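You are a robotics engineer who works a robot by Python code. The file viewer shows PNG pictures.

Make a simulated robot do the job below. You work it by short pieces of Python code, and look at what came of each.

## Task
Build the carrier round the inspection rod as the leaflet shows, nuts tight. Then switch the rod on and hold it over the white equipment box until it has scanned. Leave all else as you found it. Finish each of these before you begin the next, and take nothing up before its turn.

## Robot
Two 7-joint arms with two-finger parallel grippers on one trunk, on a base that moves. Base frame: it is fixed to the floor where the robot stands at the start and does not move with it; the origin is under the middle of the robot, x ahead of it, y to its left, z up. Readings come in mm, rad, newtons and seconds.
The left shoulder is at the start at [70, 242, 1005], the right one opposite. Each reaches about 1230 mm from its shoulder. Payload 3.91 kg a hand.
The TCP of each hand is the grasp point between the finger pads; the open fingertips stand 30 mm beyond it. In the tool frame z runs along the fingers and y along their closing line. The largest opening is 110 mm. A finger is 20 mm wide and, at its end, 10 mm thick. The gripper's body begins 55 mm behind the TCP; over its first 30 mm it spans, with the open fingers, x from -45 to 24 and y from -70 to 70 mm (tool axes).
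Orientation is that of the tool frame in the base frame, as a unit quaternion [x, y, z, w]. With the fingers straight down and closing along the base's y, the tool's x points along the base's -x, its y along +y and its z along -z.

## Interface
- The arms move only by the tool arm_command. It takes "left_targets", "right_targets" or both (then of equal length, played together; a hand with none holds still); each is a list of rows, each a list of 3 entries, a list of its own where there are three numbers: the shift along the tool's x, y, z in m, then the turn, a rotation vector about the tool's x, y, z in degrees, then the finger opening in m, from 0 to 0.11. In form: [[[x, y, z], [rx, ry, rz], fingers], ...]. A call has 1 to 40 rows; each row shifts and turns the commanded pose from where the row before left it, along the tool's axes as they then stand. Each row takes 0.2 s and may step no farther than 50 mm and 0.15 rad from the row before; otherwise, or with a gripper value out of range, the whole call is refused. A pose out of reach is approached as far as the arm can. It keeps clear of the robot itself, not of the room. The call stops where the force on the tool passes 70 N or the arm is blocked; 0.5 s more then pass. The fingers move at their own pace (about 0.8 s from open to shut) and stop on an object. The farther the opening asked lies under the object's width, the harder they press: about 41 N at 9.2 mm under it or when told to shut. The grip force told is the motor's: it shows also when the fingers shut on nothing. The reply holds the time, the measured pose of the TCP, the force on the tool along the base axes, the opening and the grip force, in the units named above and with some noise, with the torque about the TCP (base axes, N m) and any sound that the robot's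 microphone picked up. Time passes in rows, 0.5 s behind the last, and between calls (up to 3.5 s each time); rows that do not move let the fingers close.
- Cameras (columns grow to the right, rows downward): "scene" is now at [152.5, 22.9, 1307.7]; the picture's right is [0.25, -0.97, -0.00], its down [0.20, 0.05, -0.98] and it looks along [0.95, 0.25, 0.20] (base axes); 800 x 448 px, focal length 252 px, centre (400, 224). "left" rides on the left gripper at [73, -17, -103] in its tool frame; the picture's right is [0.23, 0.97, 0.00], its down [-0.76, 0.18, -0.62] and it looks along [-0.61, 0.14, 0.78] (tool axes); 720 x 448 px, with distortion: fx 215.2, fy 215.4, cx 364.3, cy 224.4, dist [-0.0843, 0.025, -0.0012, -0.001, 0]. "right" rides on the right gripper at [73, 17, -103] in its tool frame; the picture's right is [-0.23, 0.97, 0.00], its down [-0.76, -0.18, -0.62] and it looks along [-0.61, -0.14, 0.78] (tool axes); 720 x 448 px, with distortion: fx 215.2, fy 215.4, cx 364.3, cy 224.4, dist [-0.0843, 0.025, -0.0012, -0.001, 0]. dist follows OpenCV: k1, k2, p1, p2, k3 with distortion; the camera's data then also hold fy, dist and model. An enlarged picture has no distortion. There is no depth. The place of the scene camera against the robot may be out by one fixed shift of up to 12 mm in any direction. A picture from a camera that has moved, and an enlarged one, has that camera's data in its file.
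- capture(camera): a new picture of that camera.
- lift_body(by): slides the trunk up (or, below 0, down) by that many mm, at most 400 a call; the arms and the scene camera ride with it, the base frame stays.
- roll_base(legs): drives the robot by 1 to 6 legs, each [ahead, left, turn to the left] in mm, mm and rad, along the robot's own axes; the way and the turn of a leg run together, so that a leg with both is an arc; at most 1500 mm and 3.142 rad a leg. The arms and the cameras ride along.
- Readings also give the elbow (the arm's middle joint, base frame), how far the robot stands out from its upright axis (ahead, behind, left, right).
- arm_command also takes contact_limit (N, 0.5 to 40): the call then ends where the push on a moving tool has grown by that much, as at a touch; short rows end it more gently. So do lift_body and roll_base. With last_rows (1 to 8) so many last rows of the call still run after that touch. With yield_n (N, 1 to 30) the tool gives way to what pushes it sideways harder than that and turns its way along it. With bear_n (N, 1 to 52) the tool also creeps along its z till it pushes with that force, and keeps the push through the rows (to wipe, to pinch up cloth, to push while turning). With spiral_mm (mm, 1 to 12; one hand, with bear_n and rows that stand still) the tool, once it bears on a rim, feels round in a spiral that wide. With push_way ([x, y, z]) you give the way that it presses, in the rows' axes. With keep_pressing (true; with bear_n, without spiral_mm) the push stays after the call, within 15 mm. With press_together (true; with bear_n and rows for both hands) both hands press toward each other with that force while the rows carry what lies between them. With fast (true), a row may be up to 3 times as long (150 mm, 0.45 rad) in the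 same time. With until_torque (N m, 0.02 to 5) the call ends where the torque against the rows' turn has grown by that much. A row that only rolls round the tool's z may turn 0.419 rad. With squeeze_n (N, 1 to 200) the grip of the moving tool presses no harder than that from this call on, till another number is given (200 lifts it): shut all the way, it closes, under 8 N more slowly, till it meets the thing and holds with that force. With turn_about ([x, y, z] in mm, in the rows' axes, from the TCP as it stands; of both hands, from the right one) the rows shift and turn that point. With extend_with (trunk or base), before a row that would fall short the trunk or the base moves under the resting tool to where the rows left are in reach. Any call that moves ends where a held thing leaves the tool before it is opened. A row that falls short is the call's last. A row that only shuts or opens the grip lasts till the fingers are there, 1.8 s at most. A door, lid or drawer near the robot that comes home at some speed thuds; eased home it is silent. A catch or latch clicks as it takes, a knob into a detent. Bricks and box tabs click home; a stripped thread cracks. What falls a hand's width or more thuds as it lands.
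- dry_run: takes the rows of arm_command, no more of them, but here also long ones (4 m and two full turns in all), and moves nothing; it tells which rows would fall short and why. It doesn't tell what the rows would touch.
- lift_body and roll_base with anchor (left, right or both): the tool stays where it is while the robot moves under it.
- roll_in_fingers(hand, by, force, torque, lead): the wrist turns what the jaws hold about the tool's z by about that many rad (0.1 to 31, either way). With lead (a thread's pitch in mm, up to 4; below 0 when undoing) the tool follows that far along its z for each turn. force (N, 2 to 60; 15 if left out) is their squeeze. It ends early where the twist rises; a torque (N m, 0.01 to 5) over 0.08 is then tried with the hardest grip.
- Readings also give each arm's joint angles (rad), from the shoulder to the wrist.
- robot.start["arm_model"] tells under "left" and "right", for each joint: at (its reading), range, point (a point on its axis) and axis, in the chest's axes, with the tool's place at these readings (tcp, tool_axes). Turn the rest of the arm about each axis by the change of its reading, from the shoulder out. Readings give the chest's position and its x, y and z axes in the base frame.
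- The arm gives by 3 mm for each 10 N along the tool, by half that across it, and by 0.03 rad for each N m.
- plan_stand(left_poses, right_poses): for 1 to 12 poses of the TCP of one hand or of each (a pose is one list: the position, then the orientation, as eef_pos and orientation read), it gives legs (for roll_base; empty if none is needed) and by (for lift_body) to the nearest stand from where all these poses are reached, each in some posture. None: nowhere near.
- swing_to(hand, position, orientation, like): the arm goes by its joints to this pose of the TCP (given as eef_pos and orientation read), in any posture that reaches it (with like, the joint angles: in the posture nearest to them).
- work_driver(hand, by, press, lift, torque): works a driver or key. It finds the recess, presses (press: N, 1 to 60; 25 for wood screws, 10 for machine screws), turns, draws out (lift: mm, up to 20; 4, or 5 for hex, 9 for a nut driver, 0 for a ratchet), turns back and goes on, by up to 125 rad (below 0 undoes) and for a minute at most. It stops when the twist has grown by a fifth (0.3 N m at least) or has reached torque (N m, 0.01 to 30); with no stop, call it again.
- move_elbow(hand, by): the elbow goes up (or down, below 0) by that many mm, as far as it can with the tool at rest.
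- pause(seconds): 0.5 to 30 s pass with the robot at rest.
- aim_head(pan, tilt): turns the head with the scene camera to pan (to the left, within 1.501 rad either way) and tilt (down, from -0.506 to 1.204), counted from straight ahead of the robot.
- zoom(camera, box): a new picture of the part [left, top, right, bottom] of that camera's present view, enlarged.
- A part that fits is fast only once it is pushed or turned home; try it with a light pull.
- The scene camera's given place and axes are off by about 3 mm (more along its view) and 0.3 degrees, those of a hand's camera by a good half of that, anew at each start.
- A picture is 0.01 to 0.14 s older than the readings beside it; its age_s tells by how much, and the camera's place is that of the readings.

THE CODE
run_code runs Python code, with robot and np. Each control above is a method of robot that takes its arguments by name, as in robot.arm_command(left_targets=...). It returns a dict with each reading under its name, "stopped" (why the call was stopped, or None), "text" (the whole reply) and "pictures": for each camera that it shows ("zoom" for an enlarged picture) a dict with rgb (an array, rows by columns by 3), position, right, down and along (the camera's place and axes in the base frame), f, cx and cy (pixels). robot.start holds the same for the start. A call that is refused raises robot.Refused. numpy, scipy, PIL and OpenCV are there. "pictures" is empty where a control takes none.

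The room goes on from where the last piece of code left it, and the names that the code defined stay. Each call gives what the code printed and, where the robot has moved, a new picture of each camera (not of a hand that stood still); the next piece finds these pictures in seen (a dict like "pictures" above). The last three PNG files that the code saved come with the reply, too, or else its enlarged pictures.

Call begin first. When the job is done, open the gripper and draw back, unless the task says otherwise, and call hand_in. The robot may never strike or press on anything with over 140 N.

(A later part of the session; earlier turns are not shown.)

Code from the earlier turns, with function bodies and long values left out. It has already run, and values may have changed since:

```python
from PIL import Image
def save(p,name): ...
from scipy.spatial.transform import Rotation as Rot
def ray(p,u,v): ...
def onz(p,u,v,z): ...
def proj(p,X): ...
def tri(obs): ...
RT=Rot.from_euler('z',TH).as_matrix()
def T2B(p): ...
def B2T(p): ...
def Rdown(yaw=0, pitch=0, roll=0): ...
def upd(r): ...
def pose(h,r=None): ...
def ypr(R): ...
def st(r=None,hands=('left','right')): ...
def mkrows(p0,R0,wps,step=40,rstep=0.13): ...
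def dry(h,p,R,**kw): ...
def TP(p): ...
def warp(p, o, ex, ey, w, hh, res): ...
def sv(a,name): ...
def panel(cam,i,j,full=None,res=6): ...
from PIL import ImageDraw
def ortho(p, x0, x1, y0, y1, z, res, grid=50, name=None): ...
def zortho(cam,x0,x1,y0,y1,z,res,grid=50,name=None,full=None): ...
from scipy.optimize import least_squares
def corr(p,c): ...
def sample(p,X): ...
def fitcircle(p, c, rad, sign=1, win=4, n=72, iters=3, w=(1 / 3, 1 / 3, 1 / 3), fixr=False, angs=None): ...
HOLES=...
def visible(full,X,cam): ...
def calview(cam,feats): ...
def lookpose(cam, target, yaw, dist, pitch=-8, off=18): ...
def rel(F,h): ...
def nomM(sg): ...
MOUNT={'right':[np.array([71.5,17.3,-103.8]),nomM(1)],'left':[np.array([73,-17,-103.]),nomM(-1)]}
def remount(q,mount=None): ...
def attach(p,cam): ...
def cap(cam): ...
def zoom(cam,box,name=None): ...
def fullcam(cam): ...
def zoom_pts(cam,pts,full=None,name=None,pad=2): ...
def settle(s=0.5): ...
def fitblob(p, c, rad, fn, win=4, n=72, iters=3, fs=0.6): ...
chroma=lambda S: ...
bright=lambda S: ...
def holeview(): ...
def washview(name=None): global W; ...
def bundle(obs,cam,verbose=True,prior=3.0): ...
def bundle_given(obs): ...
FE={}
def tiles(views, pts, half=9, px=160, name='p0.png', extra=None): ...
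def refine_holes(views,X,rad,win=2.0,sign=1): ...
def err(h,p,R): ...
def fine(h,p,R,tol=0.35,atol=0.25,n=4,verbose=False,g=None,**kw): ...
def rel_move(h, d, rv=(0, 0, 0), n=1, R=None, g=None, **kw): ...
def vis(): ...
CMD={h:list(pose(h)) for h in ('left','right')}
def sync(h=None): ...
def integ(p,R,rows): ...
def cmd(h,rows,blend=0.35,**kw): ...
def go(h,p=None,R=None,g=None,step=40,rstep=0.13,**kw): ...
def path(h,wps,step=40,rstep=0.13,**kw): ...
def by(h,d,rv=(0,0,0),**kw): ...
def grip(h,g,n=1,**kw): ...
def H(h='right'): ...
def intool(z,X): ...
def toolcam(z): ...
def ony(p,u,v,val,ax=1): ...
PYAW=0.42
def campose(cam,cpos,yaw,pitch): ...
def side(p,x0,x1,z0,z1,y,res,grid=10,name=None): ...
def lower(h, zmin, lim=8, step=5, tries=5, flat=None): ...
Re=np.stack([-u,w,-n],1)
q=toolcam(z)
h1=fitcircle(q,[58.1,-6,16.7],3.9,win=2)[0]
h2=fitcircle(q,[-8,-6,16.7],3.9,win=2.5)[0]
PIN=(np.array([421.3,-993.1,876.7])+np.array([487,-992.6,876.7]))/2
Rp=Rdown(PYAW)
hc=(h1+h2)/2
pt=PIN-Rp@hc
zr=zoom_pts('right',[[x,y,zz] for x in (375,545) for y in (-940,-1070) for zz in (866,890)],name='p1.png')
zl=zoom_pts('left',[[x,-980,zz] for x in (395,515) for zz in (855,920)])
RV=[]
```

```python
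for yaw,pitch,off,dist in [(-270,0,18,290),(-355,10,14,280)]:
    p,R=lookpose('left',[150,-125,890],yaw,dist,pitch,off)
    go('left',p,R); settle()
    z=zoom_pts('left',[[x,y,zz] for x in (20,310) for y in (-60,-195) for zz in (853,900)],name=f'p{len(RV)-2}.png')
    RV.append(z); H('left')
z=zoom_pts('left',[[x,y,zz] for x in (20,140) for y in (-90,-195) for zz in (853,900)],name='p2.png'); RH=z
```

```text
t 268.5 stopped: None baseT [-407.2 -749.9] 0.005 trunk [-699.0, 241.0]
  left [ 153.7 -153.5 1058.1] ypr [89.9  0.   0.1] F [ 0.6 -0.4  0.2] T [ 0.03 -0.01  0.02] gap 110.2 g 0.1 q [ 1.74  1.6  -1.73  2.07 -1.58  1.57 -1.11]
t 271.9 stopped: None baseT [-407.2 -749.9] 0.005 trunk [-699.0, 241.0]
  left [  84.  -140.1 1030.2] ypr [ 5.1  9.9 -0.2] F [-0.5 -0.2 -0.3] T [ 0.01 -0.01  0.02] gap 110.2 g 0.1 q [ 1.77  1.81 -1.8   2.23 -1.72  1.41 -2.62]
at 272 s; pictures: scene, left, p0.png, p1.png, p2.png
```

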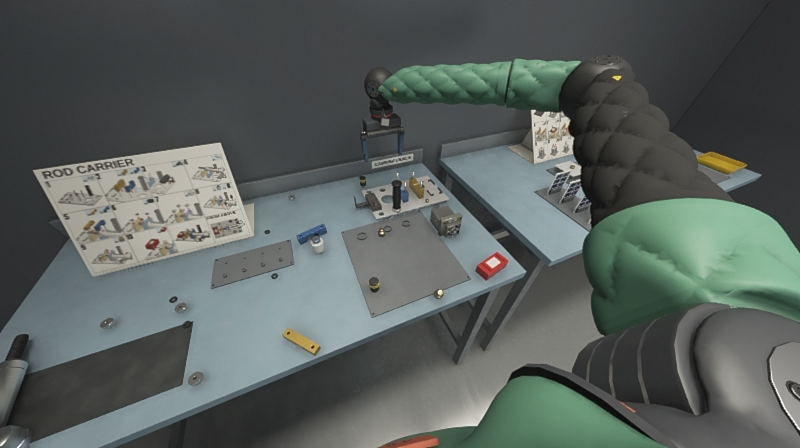

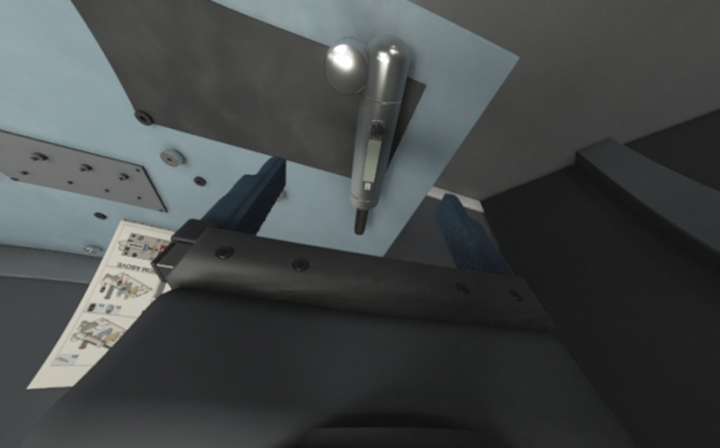

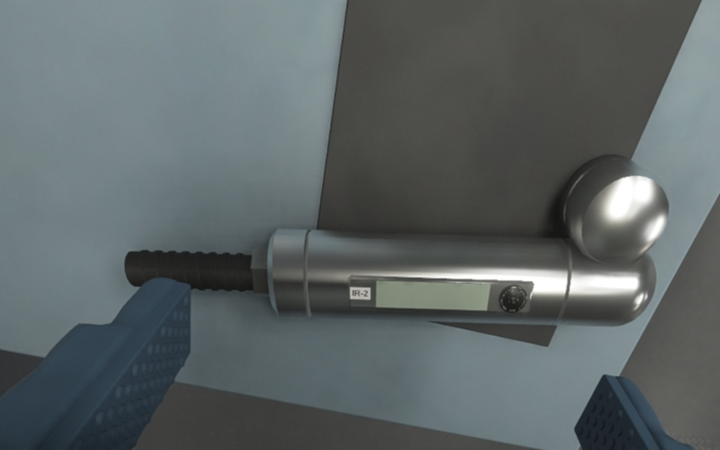

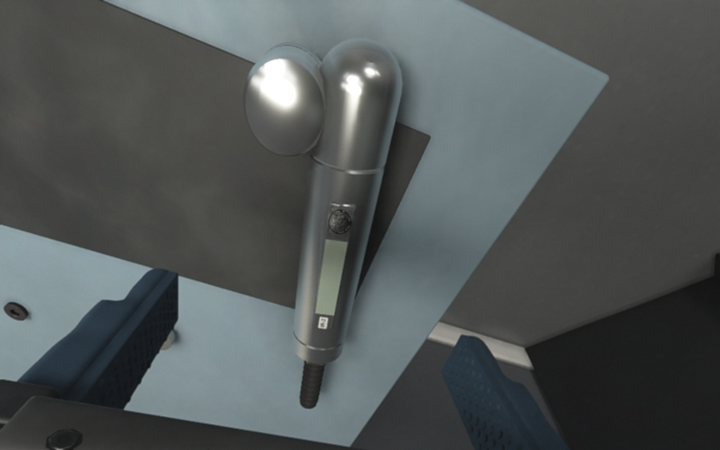

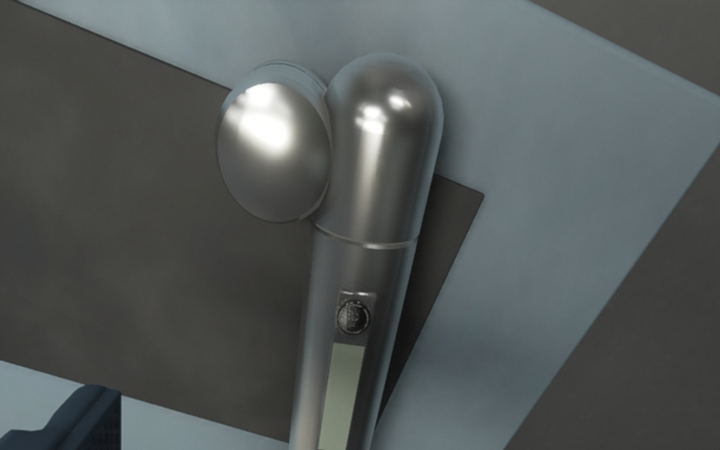

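```python
A,B,C,D=RV
F_={'d_by':[(A,220,234.5),(B,293.5,361),(C,486,310),(D,348,242)],'d_bm':[(A,222,262),(B,310,361),(C,490,284),(D,325,240)],
'd_ly':[(A,344,239),(B,295,296),(C,376,307),(D,334,315)],'d_lm':[(A,342,266.5),(B,314,296.5),(C,377,281),(D,316,313)],
'btn':[(A,194,248),(B,301,374),(C,513,299),(D,340,221)],'matc':[(A,121,106),(B,252,378),(C,549,347),(D,430,136)],'lab':[(A,359,254),(B,305,287),(C,360,294),(D,323,323)]}
OL=[]
for k,ob in F_.items():
    X,e=tri(ob); print(k,X.round(2),e)
    OL+=[(k,o[0],np.array(o[1:],float),0) for o in ob]
mL=bundle(OL,'left',verbose=False,prior=1.0)
```

```text
d_by [ 100.73 -122.61  895.54] [2.36, 1.71, 2.86, 1.81]
d_bm [ 103.56 -136.07  895.58] [1.89, 2.08, 3.13, 1.47]
d_ly [ 156.12 -111.46  895.01] [2.73, 1.77, 3.37, 1.57]
d_lm [ 158.61 -124.82  895.07] [2.35, 2.55, 3.55, 1.98]
btn [  89.78 -131.68  896.31] [2.31, 1.78, 2.93, 1.54]
matc [ 43.06 -90.94 850.11] [2.85, 1.74, 3.81, 1.14]
lab [ 164.96 -116.77  895.85] [2.29, 1.95, 2.96, 1.47]
mount [  80.776  -16.468 -128.682] [-0.292 -0.977  0.289] rms 0.528423939643393
btn [  85.642 -131.27   907.35 ]
d_bm [ 100.224 -136.135  906.626]
d_by [  97.389 -121.816  906.56 ]
d_lm [ 158.694 -125.063  906.478]
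d_ly [ 156.379 -110.867  906.171]
lab [ 165.54  -116.653  907.192]
matc [ 36.993 -87.38  859.271]
at 272 s; pictures: none, as the robot has not moved
```

```python
def bundle2(obs,cam,known={},st_=1.0,sr=1.0):
    keys=sorted(set(o[0] for o in obs)); t0,M0=MOUNT[cam]
    X0=np.array([known[k] if k in known else tri([(remount(o[1]),*o[2]) for o in obs if o[0]==k])[0] for k in keys])
    def f(x):
        m=(t0+x[:3],M0@Rot.from_rotvec(np.radians(x[3:6])).as_matrix()); X=x[6:].reshape(-1,3); res=[]
        for k,z,uv,q in obs:
            o,d=ray(remount(z,m),*uv); v=X[keys.index(k)]-o; res.append((v-d*(v@d))/0.8)
        for k in known:
            if k in keys: res.append((X[keys.index(k)]-known[k])/0.3)
        return np.r_[np.concatenate(res),x[:3]/st_,x[3:6]/sr]
    s=least_squares(f,np.r_[np.zeros(6),X0.ravel()])
    x=s.x; m=(t0+x[:3],M0@Rot.from_rotvec(np.radians(x[3:6])).as_matrix())
    res=f(x)[:3*len(obs)].reshape(-1,3)*0.8
    print('mount',m[0],x[3:6],'rms',np.sqrt((res**2).sum(1).mean()))
    out={k:X for k,X in zip(keys,x[6:].reshape(-1,3))}
    for k in keys: print(' ',k,out[k].round(2))
    return m,out
mL,RF=bundle2(OL,'left',st_=0.5)
for v in RV:
    p,R=v['tool']; print((R.T@(v['given'][0]-p)).round(2),np.degrees(Rot.from_matrix(MOUNT['left'][1].T@R.T@v['given'][1]).as_rotvec()).round(2))
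print(MOUNT['left'][1],MOUNT['right'][1])
```

```text
mount [  73.083  -16.999 -103.084] [-0.132 -0.271 -0.675] rms 0.7850684028974194
  btn [  90.04 -131.97  897.77]
  d_bm [ 103.79 -136.26  897.05]
  d_by [ 100.89 -122.86  897.  ]
  d_lm [ 158.59 -124.7   896.53]
  d_ly [ 156.02 -111.4   896.48]
  lab [ 164.86 -116.64  897.34]
  matc [ 43.35 -91.72 852.07]
[  73.04  -16.2  -102.83] [-0.09  0.09  0.06]
[  71.67  -16.28 -102.51] [ 0.07  0.17 -0.04]
[  72.26  -19.15 -101.95] [ 0.02 -0.07 -0.  ]
[  72.28  -16.69 -103.07] [ 0.05  0.01 -0.02]
[[ 0.227 -0.762 -0.607]
 [ 0.974  0.178  0.141]
 [ 0.    -0.623  0.782]] [[-0.231 -0.76  -0.607]
 [ 0.973 -0.178 -0.147]
 [ 0.003 -0.625  0.781]]
at 272 s; pictures: none, as the robot has not moved
```

```python
mL,RF=bundle2(OL,'left',st_=1.2,sr=0.2)
MOUNT['left']=list(mL)
RV=[remount(v) for v in RV]; A,B,C,D=RV
a=(RF['d_ly']+RF['d_lm'])/2-(RF['d_by']+RF['d_bm'])/2; print('axis',np.degrees(np.arctan2(a[1],a[0])),np.degrees(np.arcsin(a[2]/np.linalg.norm(a))))
ax=np.array([a[0],a[1],0]); ax/=np.linalg.norm(ax); sd=np.array([-ax[1],ax[0],0])
dc=(RF['d_ly']+RF['d_lm']+RF['d_by']+RF['d_bm'])/4; print(dc)
def rodview(v,zz):
    im=warp(v,np.r_[dc[:2],zz]-ax*130+sd*45,ax,-sd,310,125,3.5); I=Image.fromarray(im); d=ImageDraw.Draw(I,'RGBA')
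    for s in range(-130,180,10):
        d.line([((s+130)*3.5,0),((s+130)*3.5,I.height)],fill=(255,0,255,50))
        if s%20==0: d.text(((s+130)*3.5+1,1),str(s),fill=(255,255,0))
    for s in range(-80,45,10):
        d.line([(0,(45-s)*3.5),(I.width,(45-s)*3.5)],fill=(255,0,255,50)); d.text((1,(45-s)*3.5),str(s),fill=(255,255,0))
    return np.array(I)
sv(np.vstack([rodview(A,876),rodview(C,876)]),'p0.png')
sv(np.vstack([rodview(B,876),rodview(D,876)]),'p1.png')
```

```text
mount [  72.793  -17.804 -103.698] [-0.074 -0.236 -0.179] rms 0.8134093989514377
  btn [  89.91 -131.56  897.87]
  d_bm [ 103.64 -135.96  897.15]
  d_by [ 100.84 -122.52  897.11]
  d_lm [ 158.57 -124.78  896.64]
  d_ly [ 156.11 -111.45  896.6 ]
  lab [ 164.91 -116.76  897.45]
  matc [ 43.39 -90.91 851.93]
axis 11.41252007190807 -0.5197182348476203
[ 129.789 -123.679  896.877]
at 272 s; pictures: p0.png, p1.png
```

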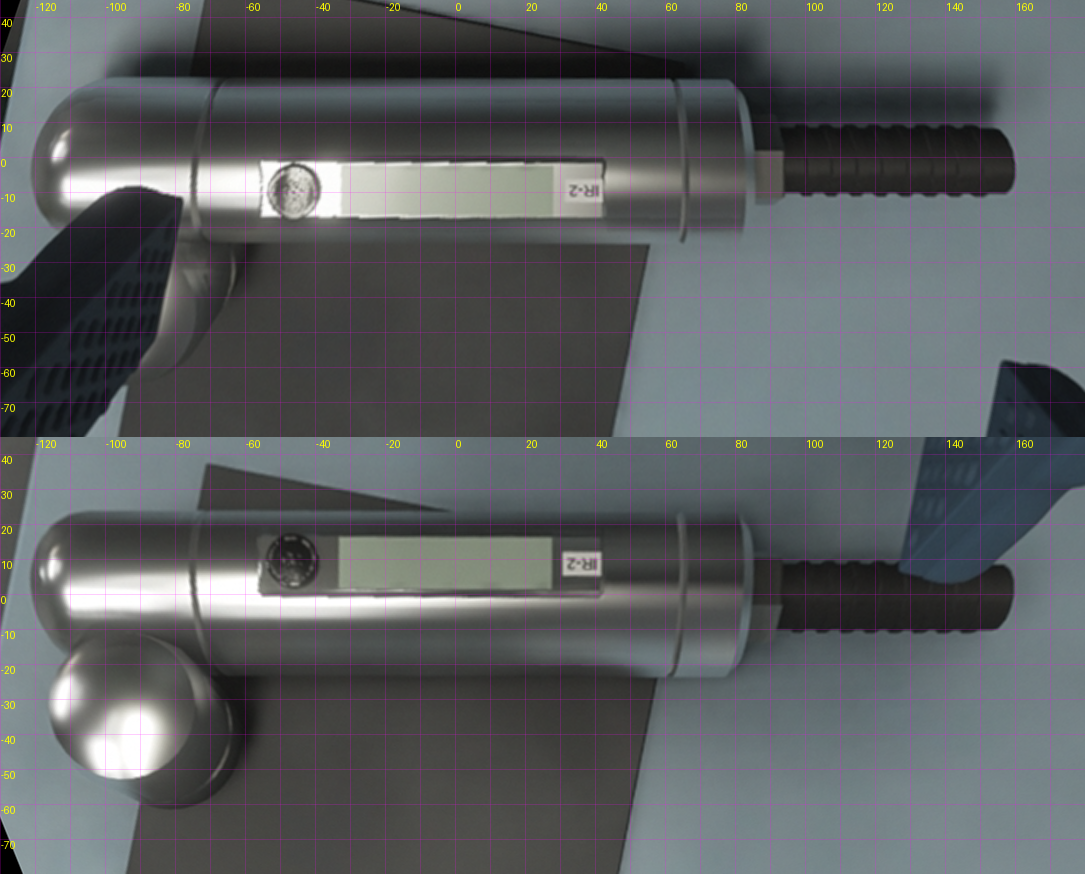

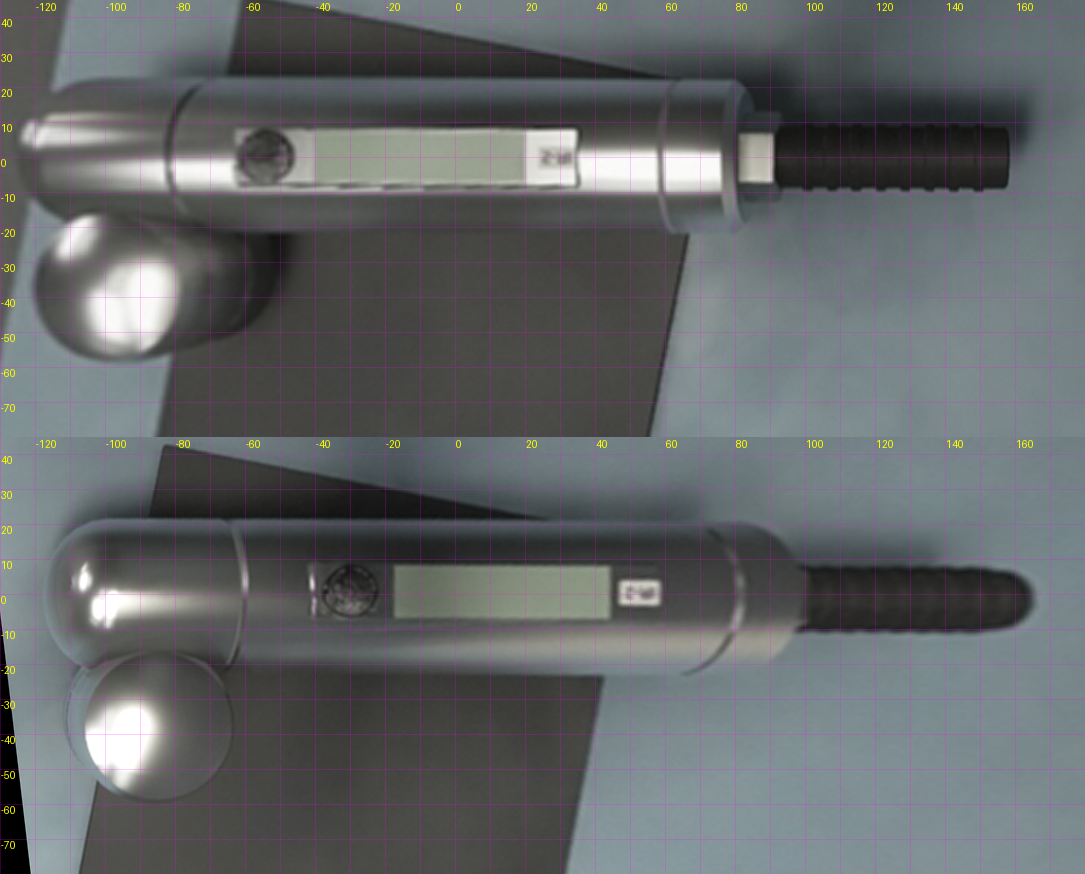

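```python
def BP(p,R): return list(map(float,T2B(p)))+list(map(float,Rot.from_matrix(RT@R).as_quat()))
RAX=np.r_[dc[:2],875.0]; RYAW=11.4
Rrod=Rdown(RYAW,0,-10); print(Rrod[:,2], sd)
poses=[BP(RAX-15*ax+[0,0,18],Rrod),BP(RAX+[0,0,200],Rrod),BP([462,-1025,925],Rdown(-90,0,-10)),BP([465,-1240,900],Rdown(0)),BP([262,-237,885],Rdown(0)),BP([612,-697,885],Rdown(0)),BP([590,-985,900],Rdown(0))]
r=robot.plan_stand(right_poses=poses); print(r['text'])
path('left',[([60,-150,1130],Rdown(0))]); st()
```

```text
[ 0.034 -0.17  -0.985] [-0.198  0.98   0.   ]
legs: [[150.0, 225.0, 0.0]]
by: 0.0
t 272.9 stopped: None baseT [-407.2 -749.9] 0.005 trunk [-699.0, 241.0]
  left [  59.6 -150.5 1131.4] ypr [0.2 0.1 0.2] F [-0.5  0.6  0.1] T [-0.02  0.    0.  ] gap 110.2 g 0.0 q [ 1.85  1.77 -1.64  2.22 -1.5   1.76 -2.68]
  right [  467.8 -1037.9  1071.3] ypr [ 0.  -0.3 -0.3] F [ 0.   0.9 -0.6] T [ 0.02 -0.01  0.01] gap 110.1 g 0.1 q [ 1.76  0.79 -1.82  1.55 -1.44  1.46 -2.4 ]
at 273 s; pictures: scene, left
```

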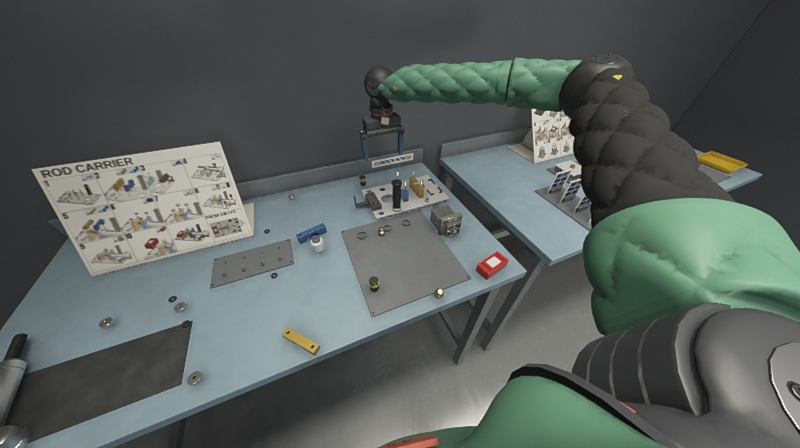

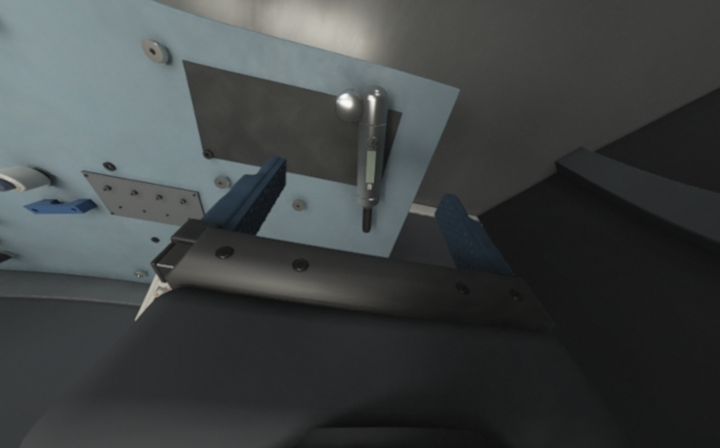

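```python
go('right',[250,-900,1130],Rdown(0))
def roll(legs,**kw):
    r=upd(robot.roll_base(legs=legs,**kw)); sync(); st(); return r
roll([[0,430,0]])
upd(robot.aim_head(pan=0,tilt=0.75))
gp=RAX-18*ax   # grip point on the axis
Rrod=Rdown(RYAW,0,-10)
p0,R0=CMD['right']
rows=mkrows(p0,R0,[(gp+[0,0,200],Rrod,0.066),(gp-Rrod[:,2]*75,Rrod,0.066)])
t=robot.dry_run(right_targets=rows)['text']; print(t)
```

```text
t 278.4 stopped: None baseT [-407.7 -325.8] -0.004 trunk [-695.0, 245.0]
  left [  63.1  271.  1129.9] ypr [-0.2  0.   0.2] F [ 0.1 -0.6 -0.2] T [-0.03  0.02 -0.03] gap 110.2 g 0.0 q [ 1.85  1.76 -1.64  2.22 -1.5   1.76 -2.67]
  right [ 251.7 -478.7 1127.5] ypr [-0.3 -0.  -0.2] F [-0.2  0.1  0.1] T [-0.02  0.    0.  ] gap 110.1 g 0.1 q [ 1.87  0.82 -1.78  2.08 -1.4   1.48 -1.91]
every row is in reach
at 280 s; pictures: scene, right, left
```

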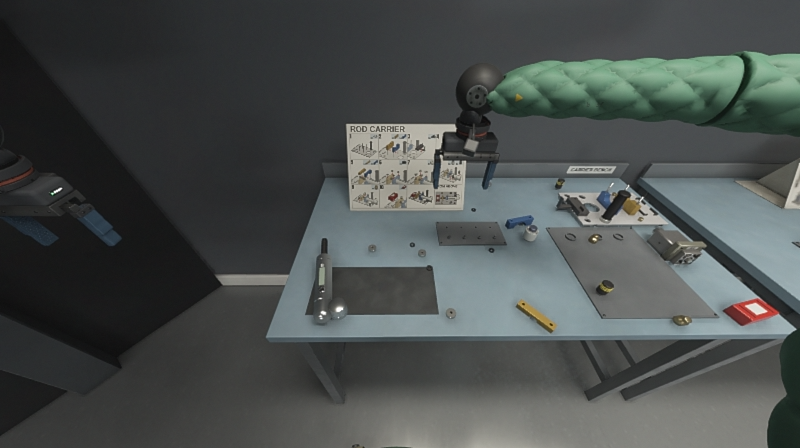

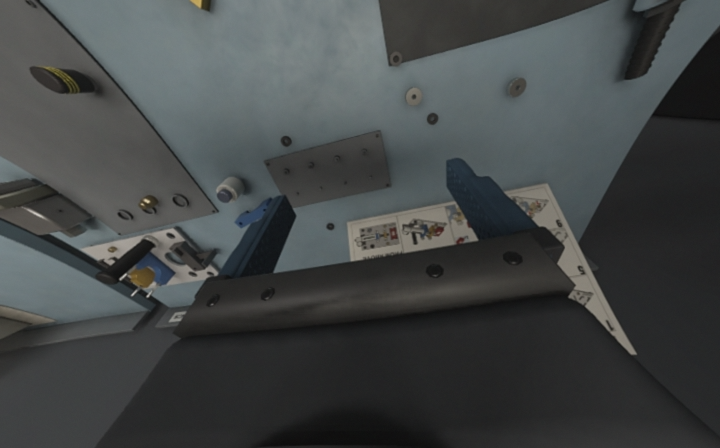

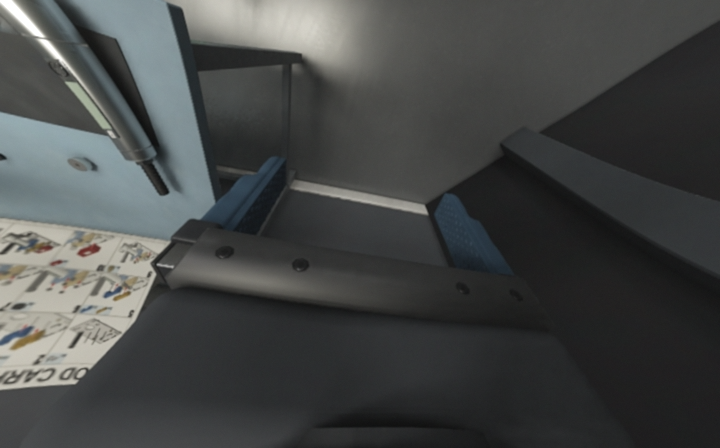

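```python
cmd('right',rows); settle(); H()
z=zoom_pts('right',[RAX+ax*s+sd*l for s in (-125,30) for l in (-62,30)],name='p1.png')
sv(np.vstack([rodview(z,875),rodview(z,897)]),'p0.png')
print(z['position'],(z['position']-RAX)@ax,(z['position']-RAX)@sd)
```

```text
t 283.4 stopped: None baseT [-408.6 -326.5] 0.001 trunk [-695.0, 245.0]
  right [ 111.8 -111.5  949. ] ypr [11.3 -0.1 -9.9] F [-1.3 -0.6  0.1] T [ 0.01 -0.01 -0.03] gap 65.6 g 0.0 q [ 1.7   0.02 -1.89  1.92 -1.54  1.4  -1.47]
[  33.792  -91.493 1047.37 ] -87.7303933583704 50.544212500002715
at 283 s; pictures: scene, right, p1.png, p0.png
```

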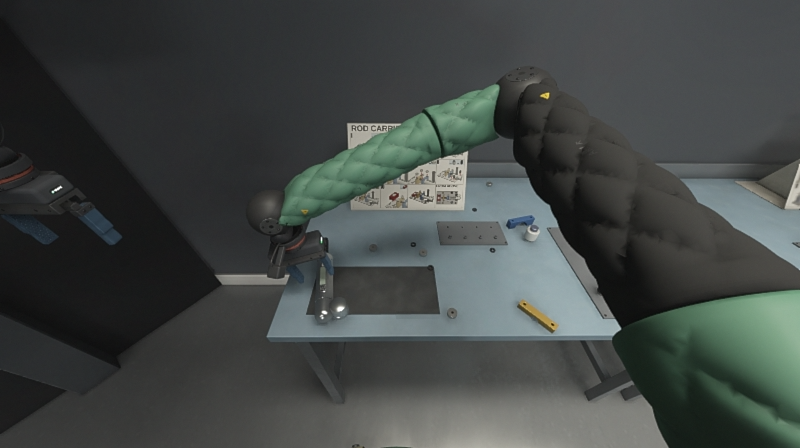

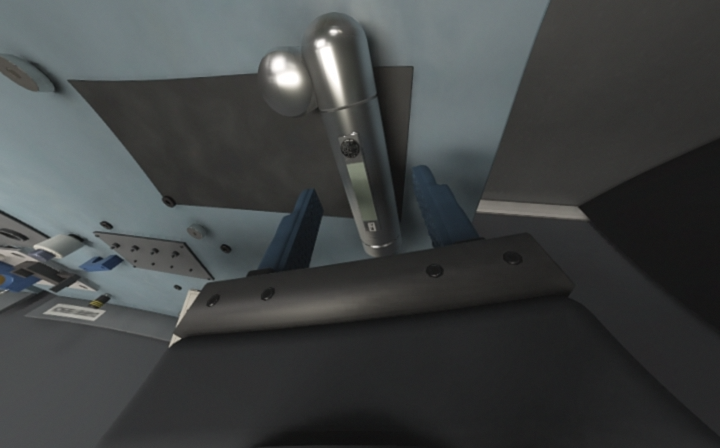

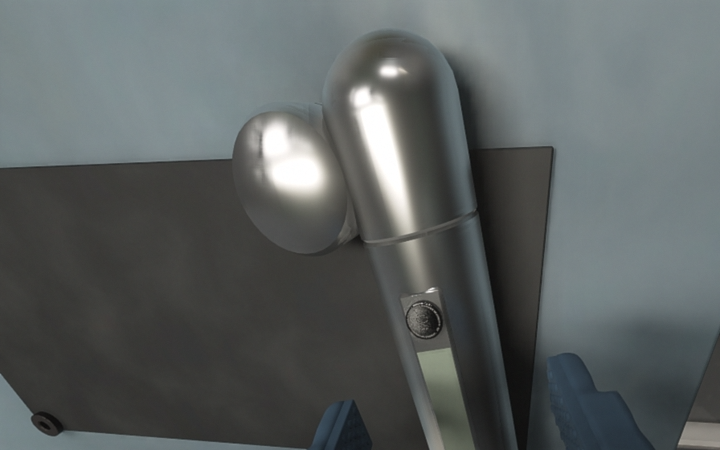

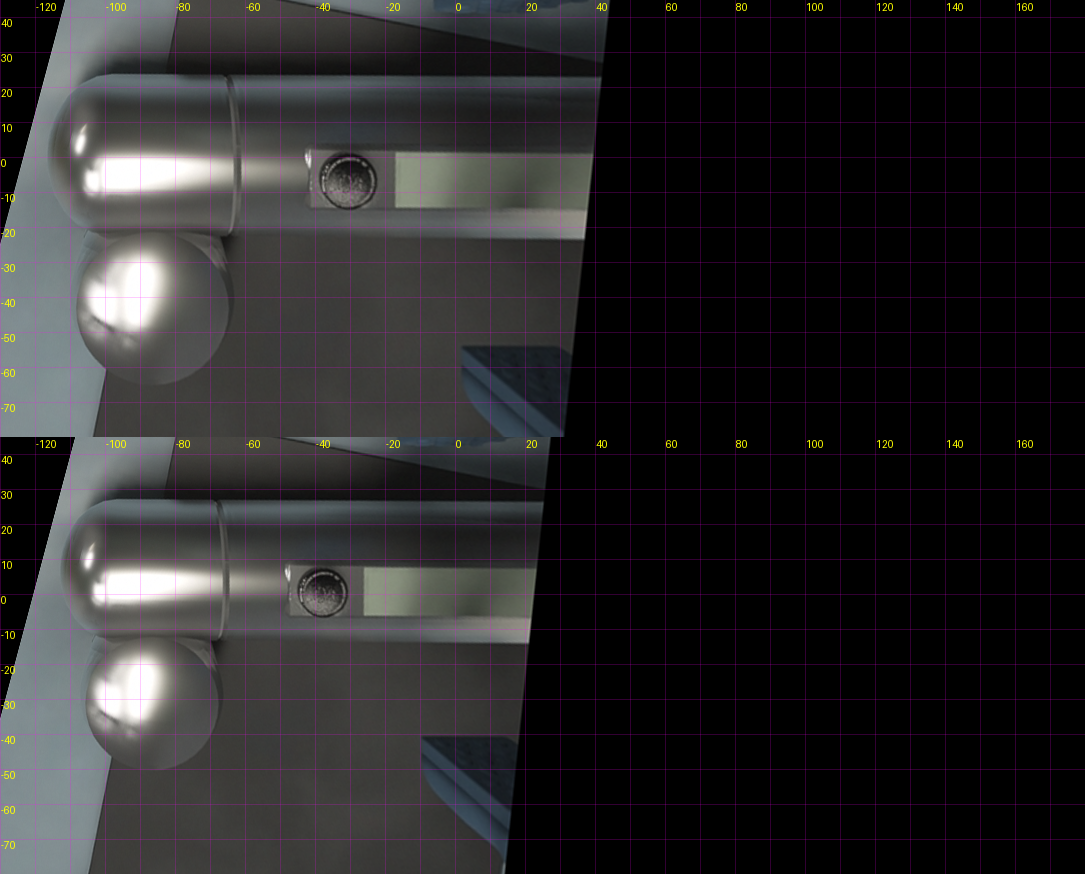

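```python
Rrod=Rdown(11.1,0,-10)
gp=RAX-15.5*ax+1.0*sd
go('right',gp-Rrod[:,2]*18,Rrod,step=12,contact_limit=6); H()
grip('right',0.0,squeeze_n=200); H()
by('right',[0,0,25],step=8); H()
by('right',[0,0,75],step=20); settle(); H()
p,R=pose('right')
z=zoom_pts('right',[p+R@[i,j,k] for i in (-20,105) for j in (-65,30) for k in (-5,25)],name='p0.png'); ZROD=z
```

```text
t 286.2 stopped: None baseT [-408.6 -326.5] 0.001 trunk [-695.0, 245.0]
  right [ 112.2 -122.7  893.5] ypr [11.3 -0.1 -9.9] F [0.4 0.  0.6] T [-0.01 -0.02 -0.02] gap 65.6 g 0.0 q [ 1.64  0.02 -1.95  1.91 -1.62  1.36 -1.46]
t 287.6 stopped: None baseT [-408.6 -326.5] 0.001 trunk [-695.0, 245.0]
  right [ 112.1 -123.1  893.5] ypr [11.3  0.2 -9.7] F [-0.5 -1.9  2.5] T [ 0.03 -0.24 -0.07] gap 42.9 g 40.8 q [ 1.64  0.02 -1.95  1.91 -1.62  1.36 -1.46]
t 288.8 stopped: None baseT [-408.6 -326.5] 0.001 trunk [-700.0, 240.0]
  right [ 113.5 -122.5  919.8] ypr [11.3  0.4 -9.7] F [ 0.4 -0.3 -4.1] T [0.02 0.02 0.01] gap 42.9 g 40.2 q [ 1.66  0.03 -1.93  1.92 -1.6   1.37 -1.46]
t 290.6 stopped: None baseT [-408.6 -326.5] 0.001 trunk [-700.0, 240.0]
  right [ 113.  -123.6  993.5] ypr [11.3  0.4 -9.7] F [-0.2  0.  -4.2] T [ 0.03 -0.02  0.  ] gap 42.9 g 40.3 q [ 1.73  0.06 -1.85  1.96 -1.51  1.43 -1.48]
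at 291 s; pictures: scene, right, p0.png
```

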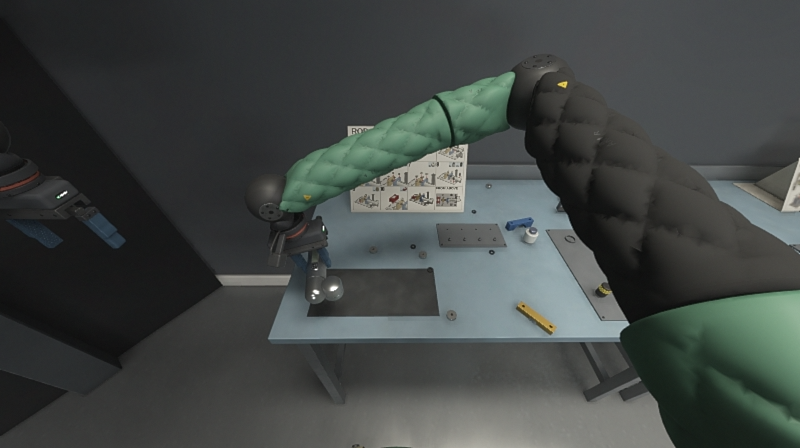

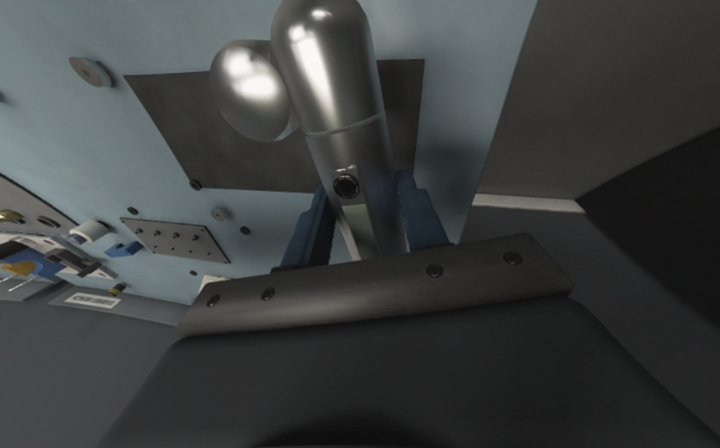

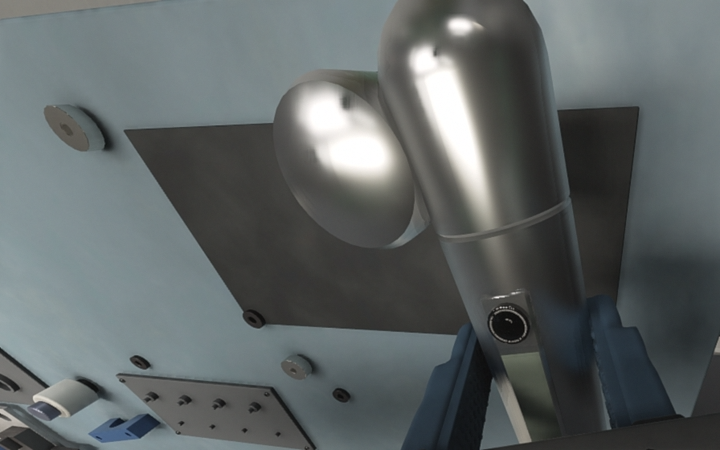

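```python
q=toolcam(ZROD)
print('btn in tool',fitcircle(q,[22.5,-4,-4.2],7,win=2.5,sign=1))
go('right',[130,-470,1100],Rdown(0,0,-10)); H()
roll([[0,-420,0]])
upd(robot.aim_head(pan=-0.35,tilt=0.7))
Rput=Rdown(-90+PYAW,0.3,-10)
path('right',[([250,-960,1100],Rdown(-60,0,-10)),([465,-1026,1080],Rput)]); settle(); st()
zr=zoom_pts('right',[[x,y,zz] for x in (375,545) for y in (-920,-1070) for zz in (866,890)],name='p1.png')
```

```text
btn in tool (array([23.165, -4.062, -4.2  ]), np.float64(6.608983475352811), 0.5972222222222222)
t 293.1 stopped: None baseT [-408.6 -326.5] 0.001 trunk [-700.0, 240.0]
  right [ 128.7 -471.5 1100.3] ypr [ -0.4  -0.1 -10.2] F [ 0.7  1.1 -4. ] T [0.02 0.02 0.02] gap 42.9 g 40.6 q [ 1.93  0.78 -1.88  2.34 -1.44  1.54 -1.64]
t 296.4 stopped: None baseT [-406.8 -750.4] -0.006 trunk [-700.0, 240.0]
  left [  63.6 -153.7 1131.5] ypr [-0.4  0.   0.3] F [-0.5  1.1  0.3] T [-0.01  0.03 -0.05] gap 110.2 g 0.1 q [ 1.83  1.76 -1.64  2.22 -1.51  1.74 -2.68]
  right [ 127.8 -895.8 1101.5] ypr [ -0.6  -0.  -10.1] F [-0.2 -0.4 -2.9] T [ 0.03 -0.    0.01] gap 42.9 g 40.4 q [ 1.93  0.78 -1.88  2.34 -1.44  1.54 -1.64]
t 301.4 stopped: None baseT [-406.8 -750.2] -0.006 trunk [-700.0, 240.0]
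  left [  63.  -151.8 1129.9] ypr [-0.4 -0.1  0.2] F [-0.1 -0.6 -0.3] T [0.02 0.02 0.  ] gap 110.2 g 0.0 q [ 1.83  1.77 -1.64  2.22 -1.5   1.75 -2.68]
  right [  464.8 -1023.5  1079.3] ypr [-89.2   0.5  -9.9] F [ 0.  -1.1 -4.7] T [ 0.02 -0.02  0.01] gap 42.9 g 40.6 q [ 1.83  0.69 -1.94  1.45 -1.25  1.53 -0.9 ]
at 301 s; pictures: scene, right, left, p1.png
```

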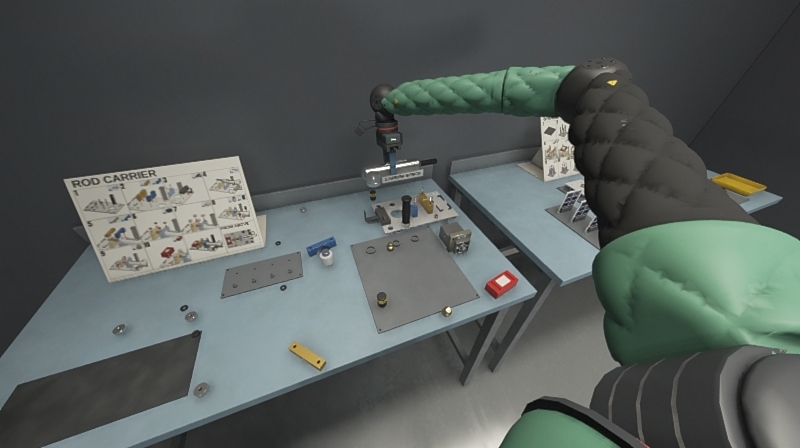

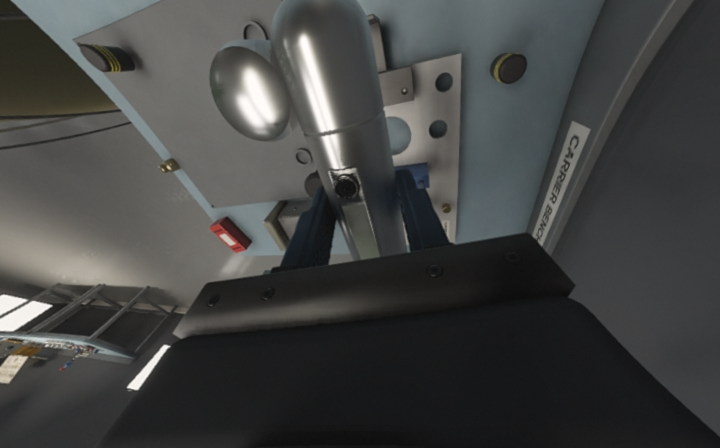

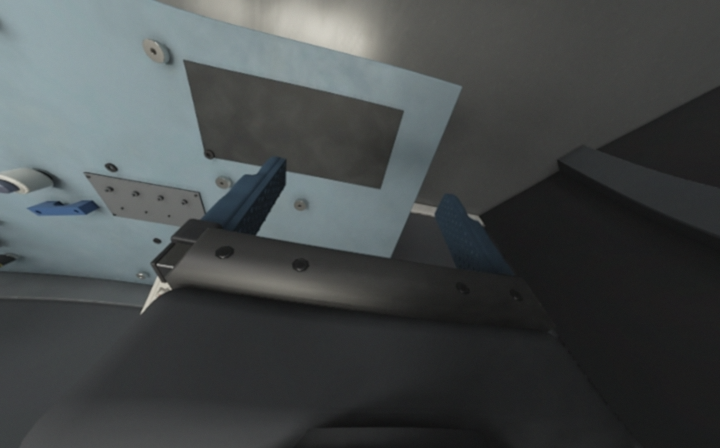

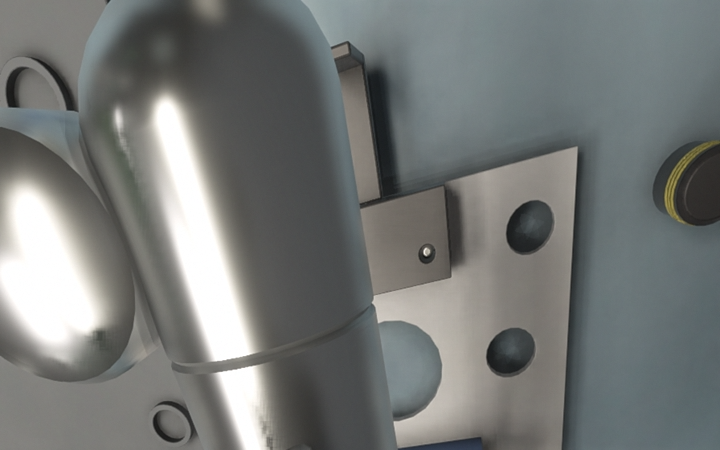

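```python
for k in ('a','b'): print(k,fitblob(zr,FE['H'+k],HOLES[k][1],chroma,win=4),FE['H'+k])
print('pin',onz(zr,427,252,876.7))
print('upright top',onz(zr,335,57,908.5),onz(zr,352,53,908.5),onz(zr,348,42,908.5),'foot',onz(zr,363,65,873.5))
pL,RL=campose('left',[170,-950,965],0,50); print(pL)
p0,R0=CMD['left']
rows=mkrows(p0,R0,[([150,-600,1100],Rdown(0,20),0.11),(pL+[-20,0,90],RL,0.11),(pL,RL,0.11)])
t=robot.dry_run(left_targets=rows)['text']; print(t)
```

```text
a (array([ 534.041, -995.204,  863.2  ]), np.float64(9.880250709834645), 0.09034923142400955) [ 534.654 -994.223  863.2  ]
b (array([  525.397, -1050.103,   863.2  ]), np.float64(11.490315711543536), 0.10018746864257991) [  526.013 -1049.156   863.2  ]
pin [ 486.757 -993.651  876.7  ]
upright top [ 461.742 -922.54   908.5  ] [ 467.949 -922.99   908.5  ] [ 467.072 -919.952  908.5  ] foot [ 467.7   -923.999  873.5  ]
[ 296.228 -932.196  954.107]
every row is in reach
at 301 s; pictures: scene
```

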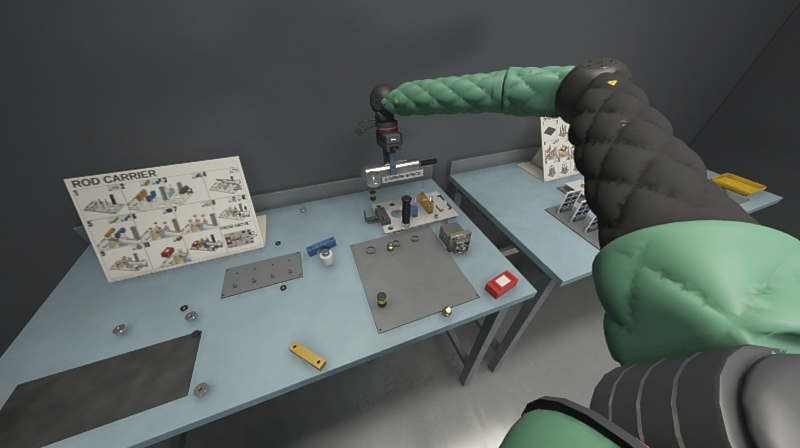

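```python
cmd('left',rows)
Rput=Rdown(-90+PYAW,0.3,-9.8)
AXP=np.array([461.2,-1026.1,907.5]); tp=AXP-Rput[:,2]*18.3; print(tp)
go('right',tp+[0,0,100],Rput,step=25)
go('right',tp+[0,0,35],Rput,step=12,contact_limit=5); settle(); st()
def front(p,y0,y1,z0,z1,x,res,grid=10,name=None):
    im=warp(p,[x,y1,z1],[0,-1,0],[0,0,-1],y1-y0,z1-z0,res)
    I=Image.fromarray(im); d=ImageDraw.Draw(I,'RGBA')
    for y in np.arange(np.ceil(y0/grid)*grid,y1,grid):
        u=(y1-y)*res; d.line([(u,0),(u,I.height)],fill=(255,0,255,60)); d.text((u+2,2),'%g'%y,fill=(255,255,0,255))
    for zz in np.arange(np.ceil(z0/grid)*grid,z1,grid):
        v=(z1-zz)*res; d.line([(0,v),(I.width,v)],fill=(255,0,255,60)); d.text((2,v+1),'%g'%zz,fill=(255,255,0,255))
    if name: I.save(name)
    return np.array(I)
zl=zoom_pts('left',[[440,y,zz] for y in (-905,-1035) for zz in (855,975)])
_=front(zl,-1035,-905,860,975,440,5,10,'p0.png')
S=cap('scene'); zs=zoom_pts('scene',[[461,y,zz] for y in (-900,-1230) for zz in (855,1010)],S,'p1.png')
```

```text
[  464.314 -1025.983   925.533]
t 312.6 stopped: None baseT [-406.8 -750.2] -0.006 trunk [-700.0, 240.0]
  left [ 297.3 -931.1  953.5] ypr [ 0.3 49.9 -0.1] F [-0.3 -0.1  0.8] T [-0.02  0.03  0.03] gap 110.2 g 0.1 q [ 1.56  0.16 -1.9   1.91 -2.56  1.53 -1.2 ]
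  right [  462.5 -1025.4   960.5] ypr [-89.7   0.4  -9.9] F [ 0.6  0.3 -4.2] T [ 0.01 -0.05 -0.03] gap 42.9 g 40.2 q [ 1.71  0.68 -1.99  1.45 -1.31  1.39 -0.88]
at 313 s; pictures: scene, right, left, p0.png, p1.png
```

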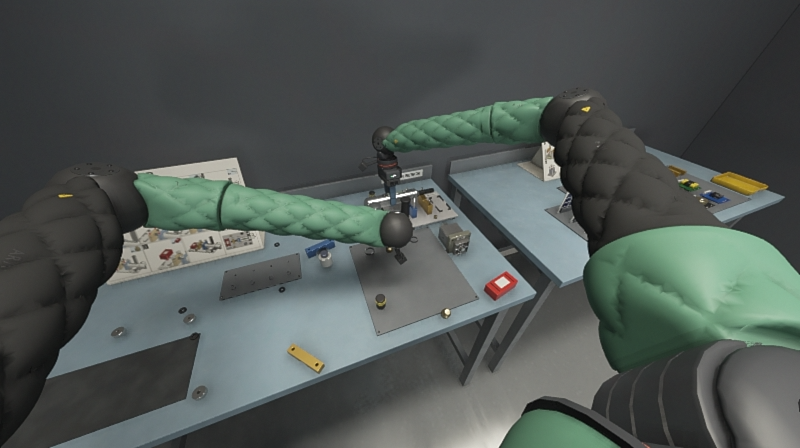

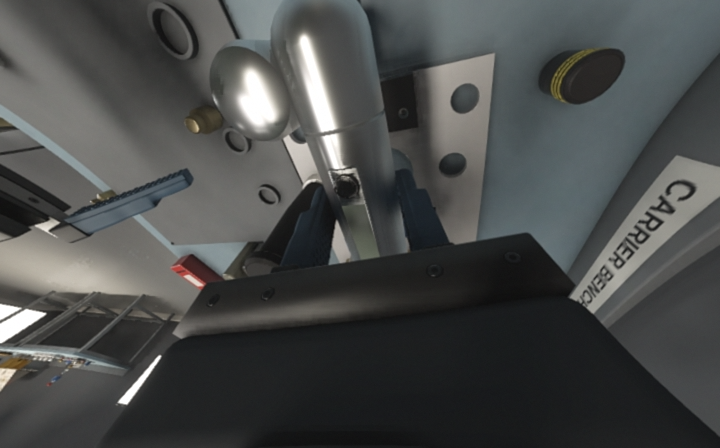

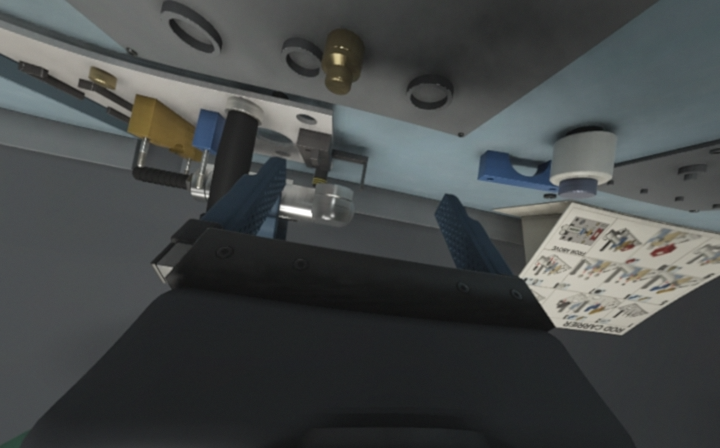

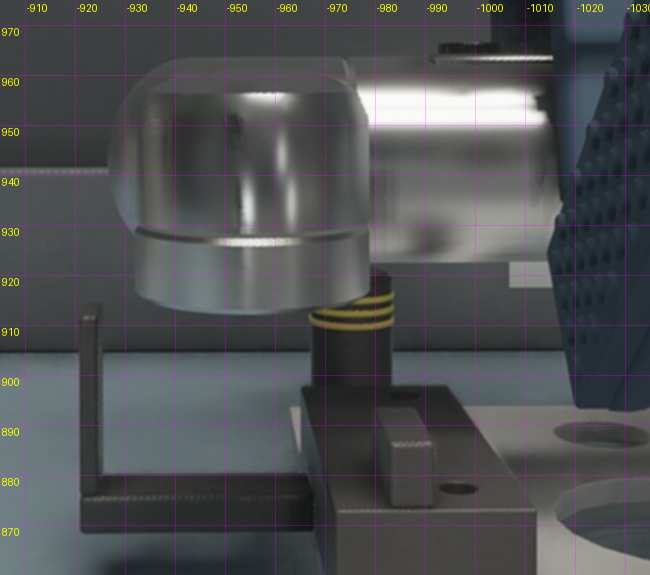

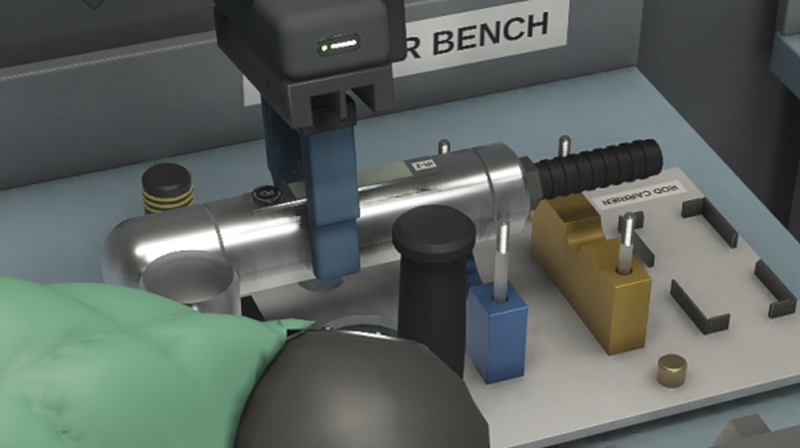

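```python
zr=zoom_pts('right',[[x,y,zz] for x in (500,550) for y in (-975,-1070) for zz in (866,)])
d=np.mean([fitblob(zr,FE['H'+k],HOLES[k][1],chroma,win=4)[0]-FE['H'+k] for k in ('a','b')],0); print('plate seen off by',d)
true=pose('right')[0]-d; dx=tp[0]-true[0]; print(true,dx)
by('right',[dx,-0.6,0],blend=0)
by('right',[0,0,-38],step=4,contact_limit=7,blend=0); H(); settle(); H()
zl=zoom_pts('left',[[440,y,zz] for y in (-905,-1035) for zz in (855,975)])
_=front(zl,-1035,-905,860,975,440,5,10,'p0.png')
S=cap('scene'); zs=zoom_pts('scene',[[461,y,zz] for y in (-900,-1230) for zz in (855,1010)],S,'p1.png')
```

```text
plate seen off by [-1.126  0.637  0.   ]
[  463.664 -1026.002   960.5  ] 0.6501975467052716
  > stopped in row 10 (right hand): the force on the tool changed by as much as was asked; the commanded pose now lies on the row's line, as far along as the tool got
STOP: stopped in row 10 (right hand): the force on the tool changed by as much as was asked; the commanded pose now lies on the row's line, as far along as the tool got
t 315.9 stopped: stopped in row 10 (right hand): the force on the tool changed by as much as was asked; the commanded pose now lies on the row's line, as far along as the tool got baseT [-406.8 -750.2] -0.006 trunk [-704.0, 236.0]
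  right [  463.7 -1025.9   925.8] ypr [-89.7   0.4  -9.9] F [-0.4 -0.8 -3.6] T [-0.02 -0.01 -0.03] gap 42.9 g 40.3 q [ 1.67  0.67 -1.99  1.43 -1.34  1.36 -0.89]
t 316.4 stopped: None baseT [-406.8 -750.2] -0.006 trunk [-704.0, 236.0]
  right [  463.8 -1025.7   925.8] ypr [-89.7   0.4  -9.9] F [ 0.5 -0.2 -3.2] T [-0.1  -0.04  0.  ] gap 42.9 g 41.0 q [ 1.67  0.67 -1.99  1.43 -1.34  1.36 -0.89]
at 316 s; pictures: scene, right, p0.png, p1.png
```

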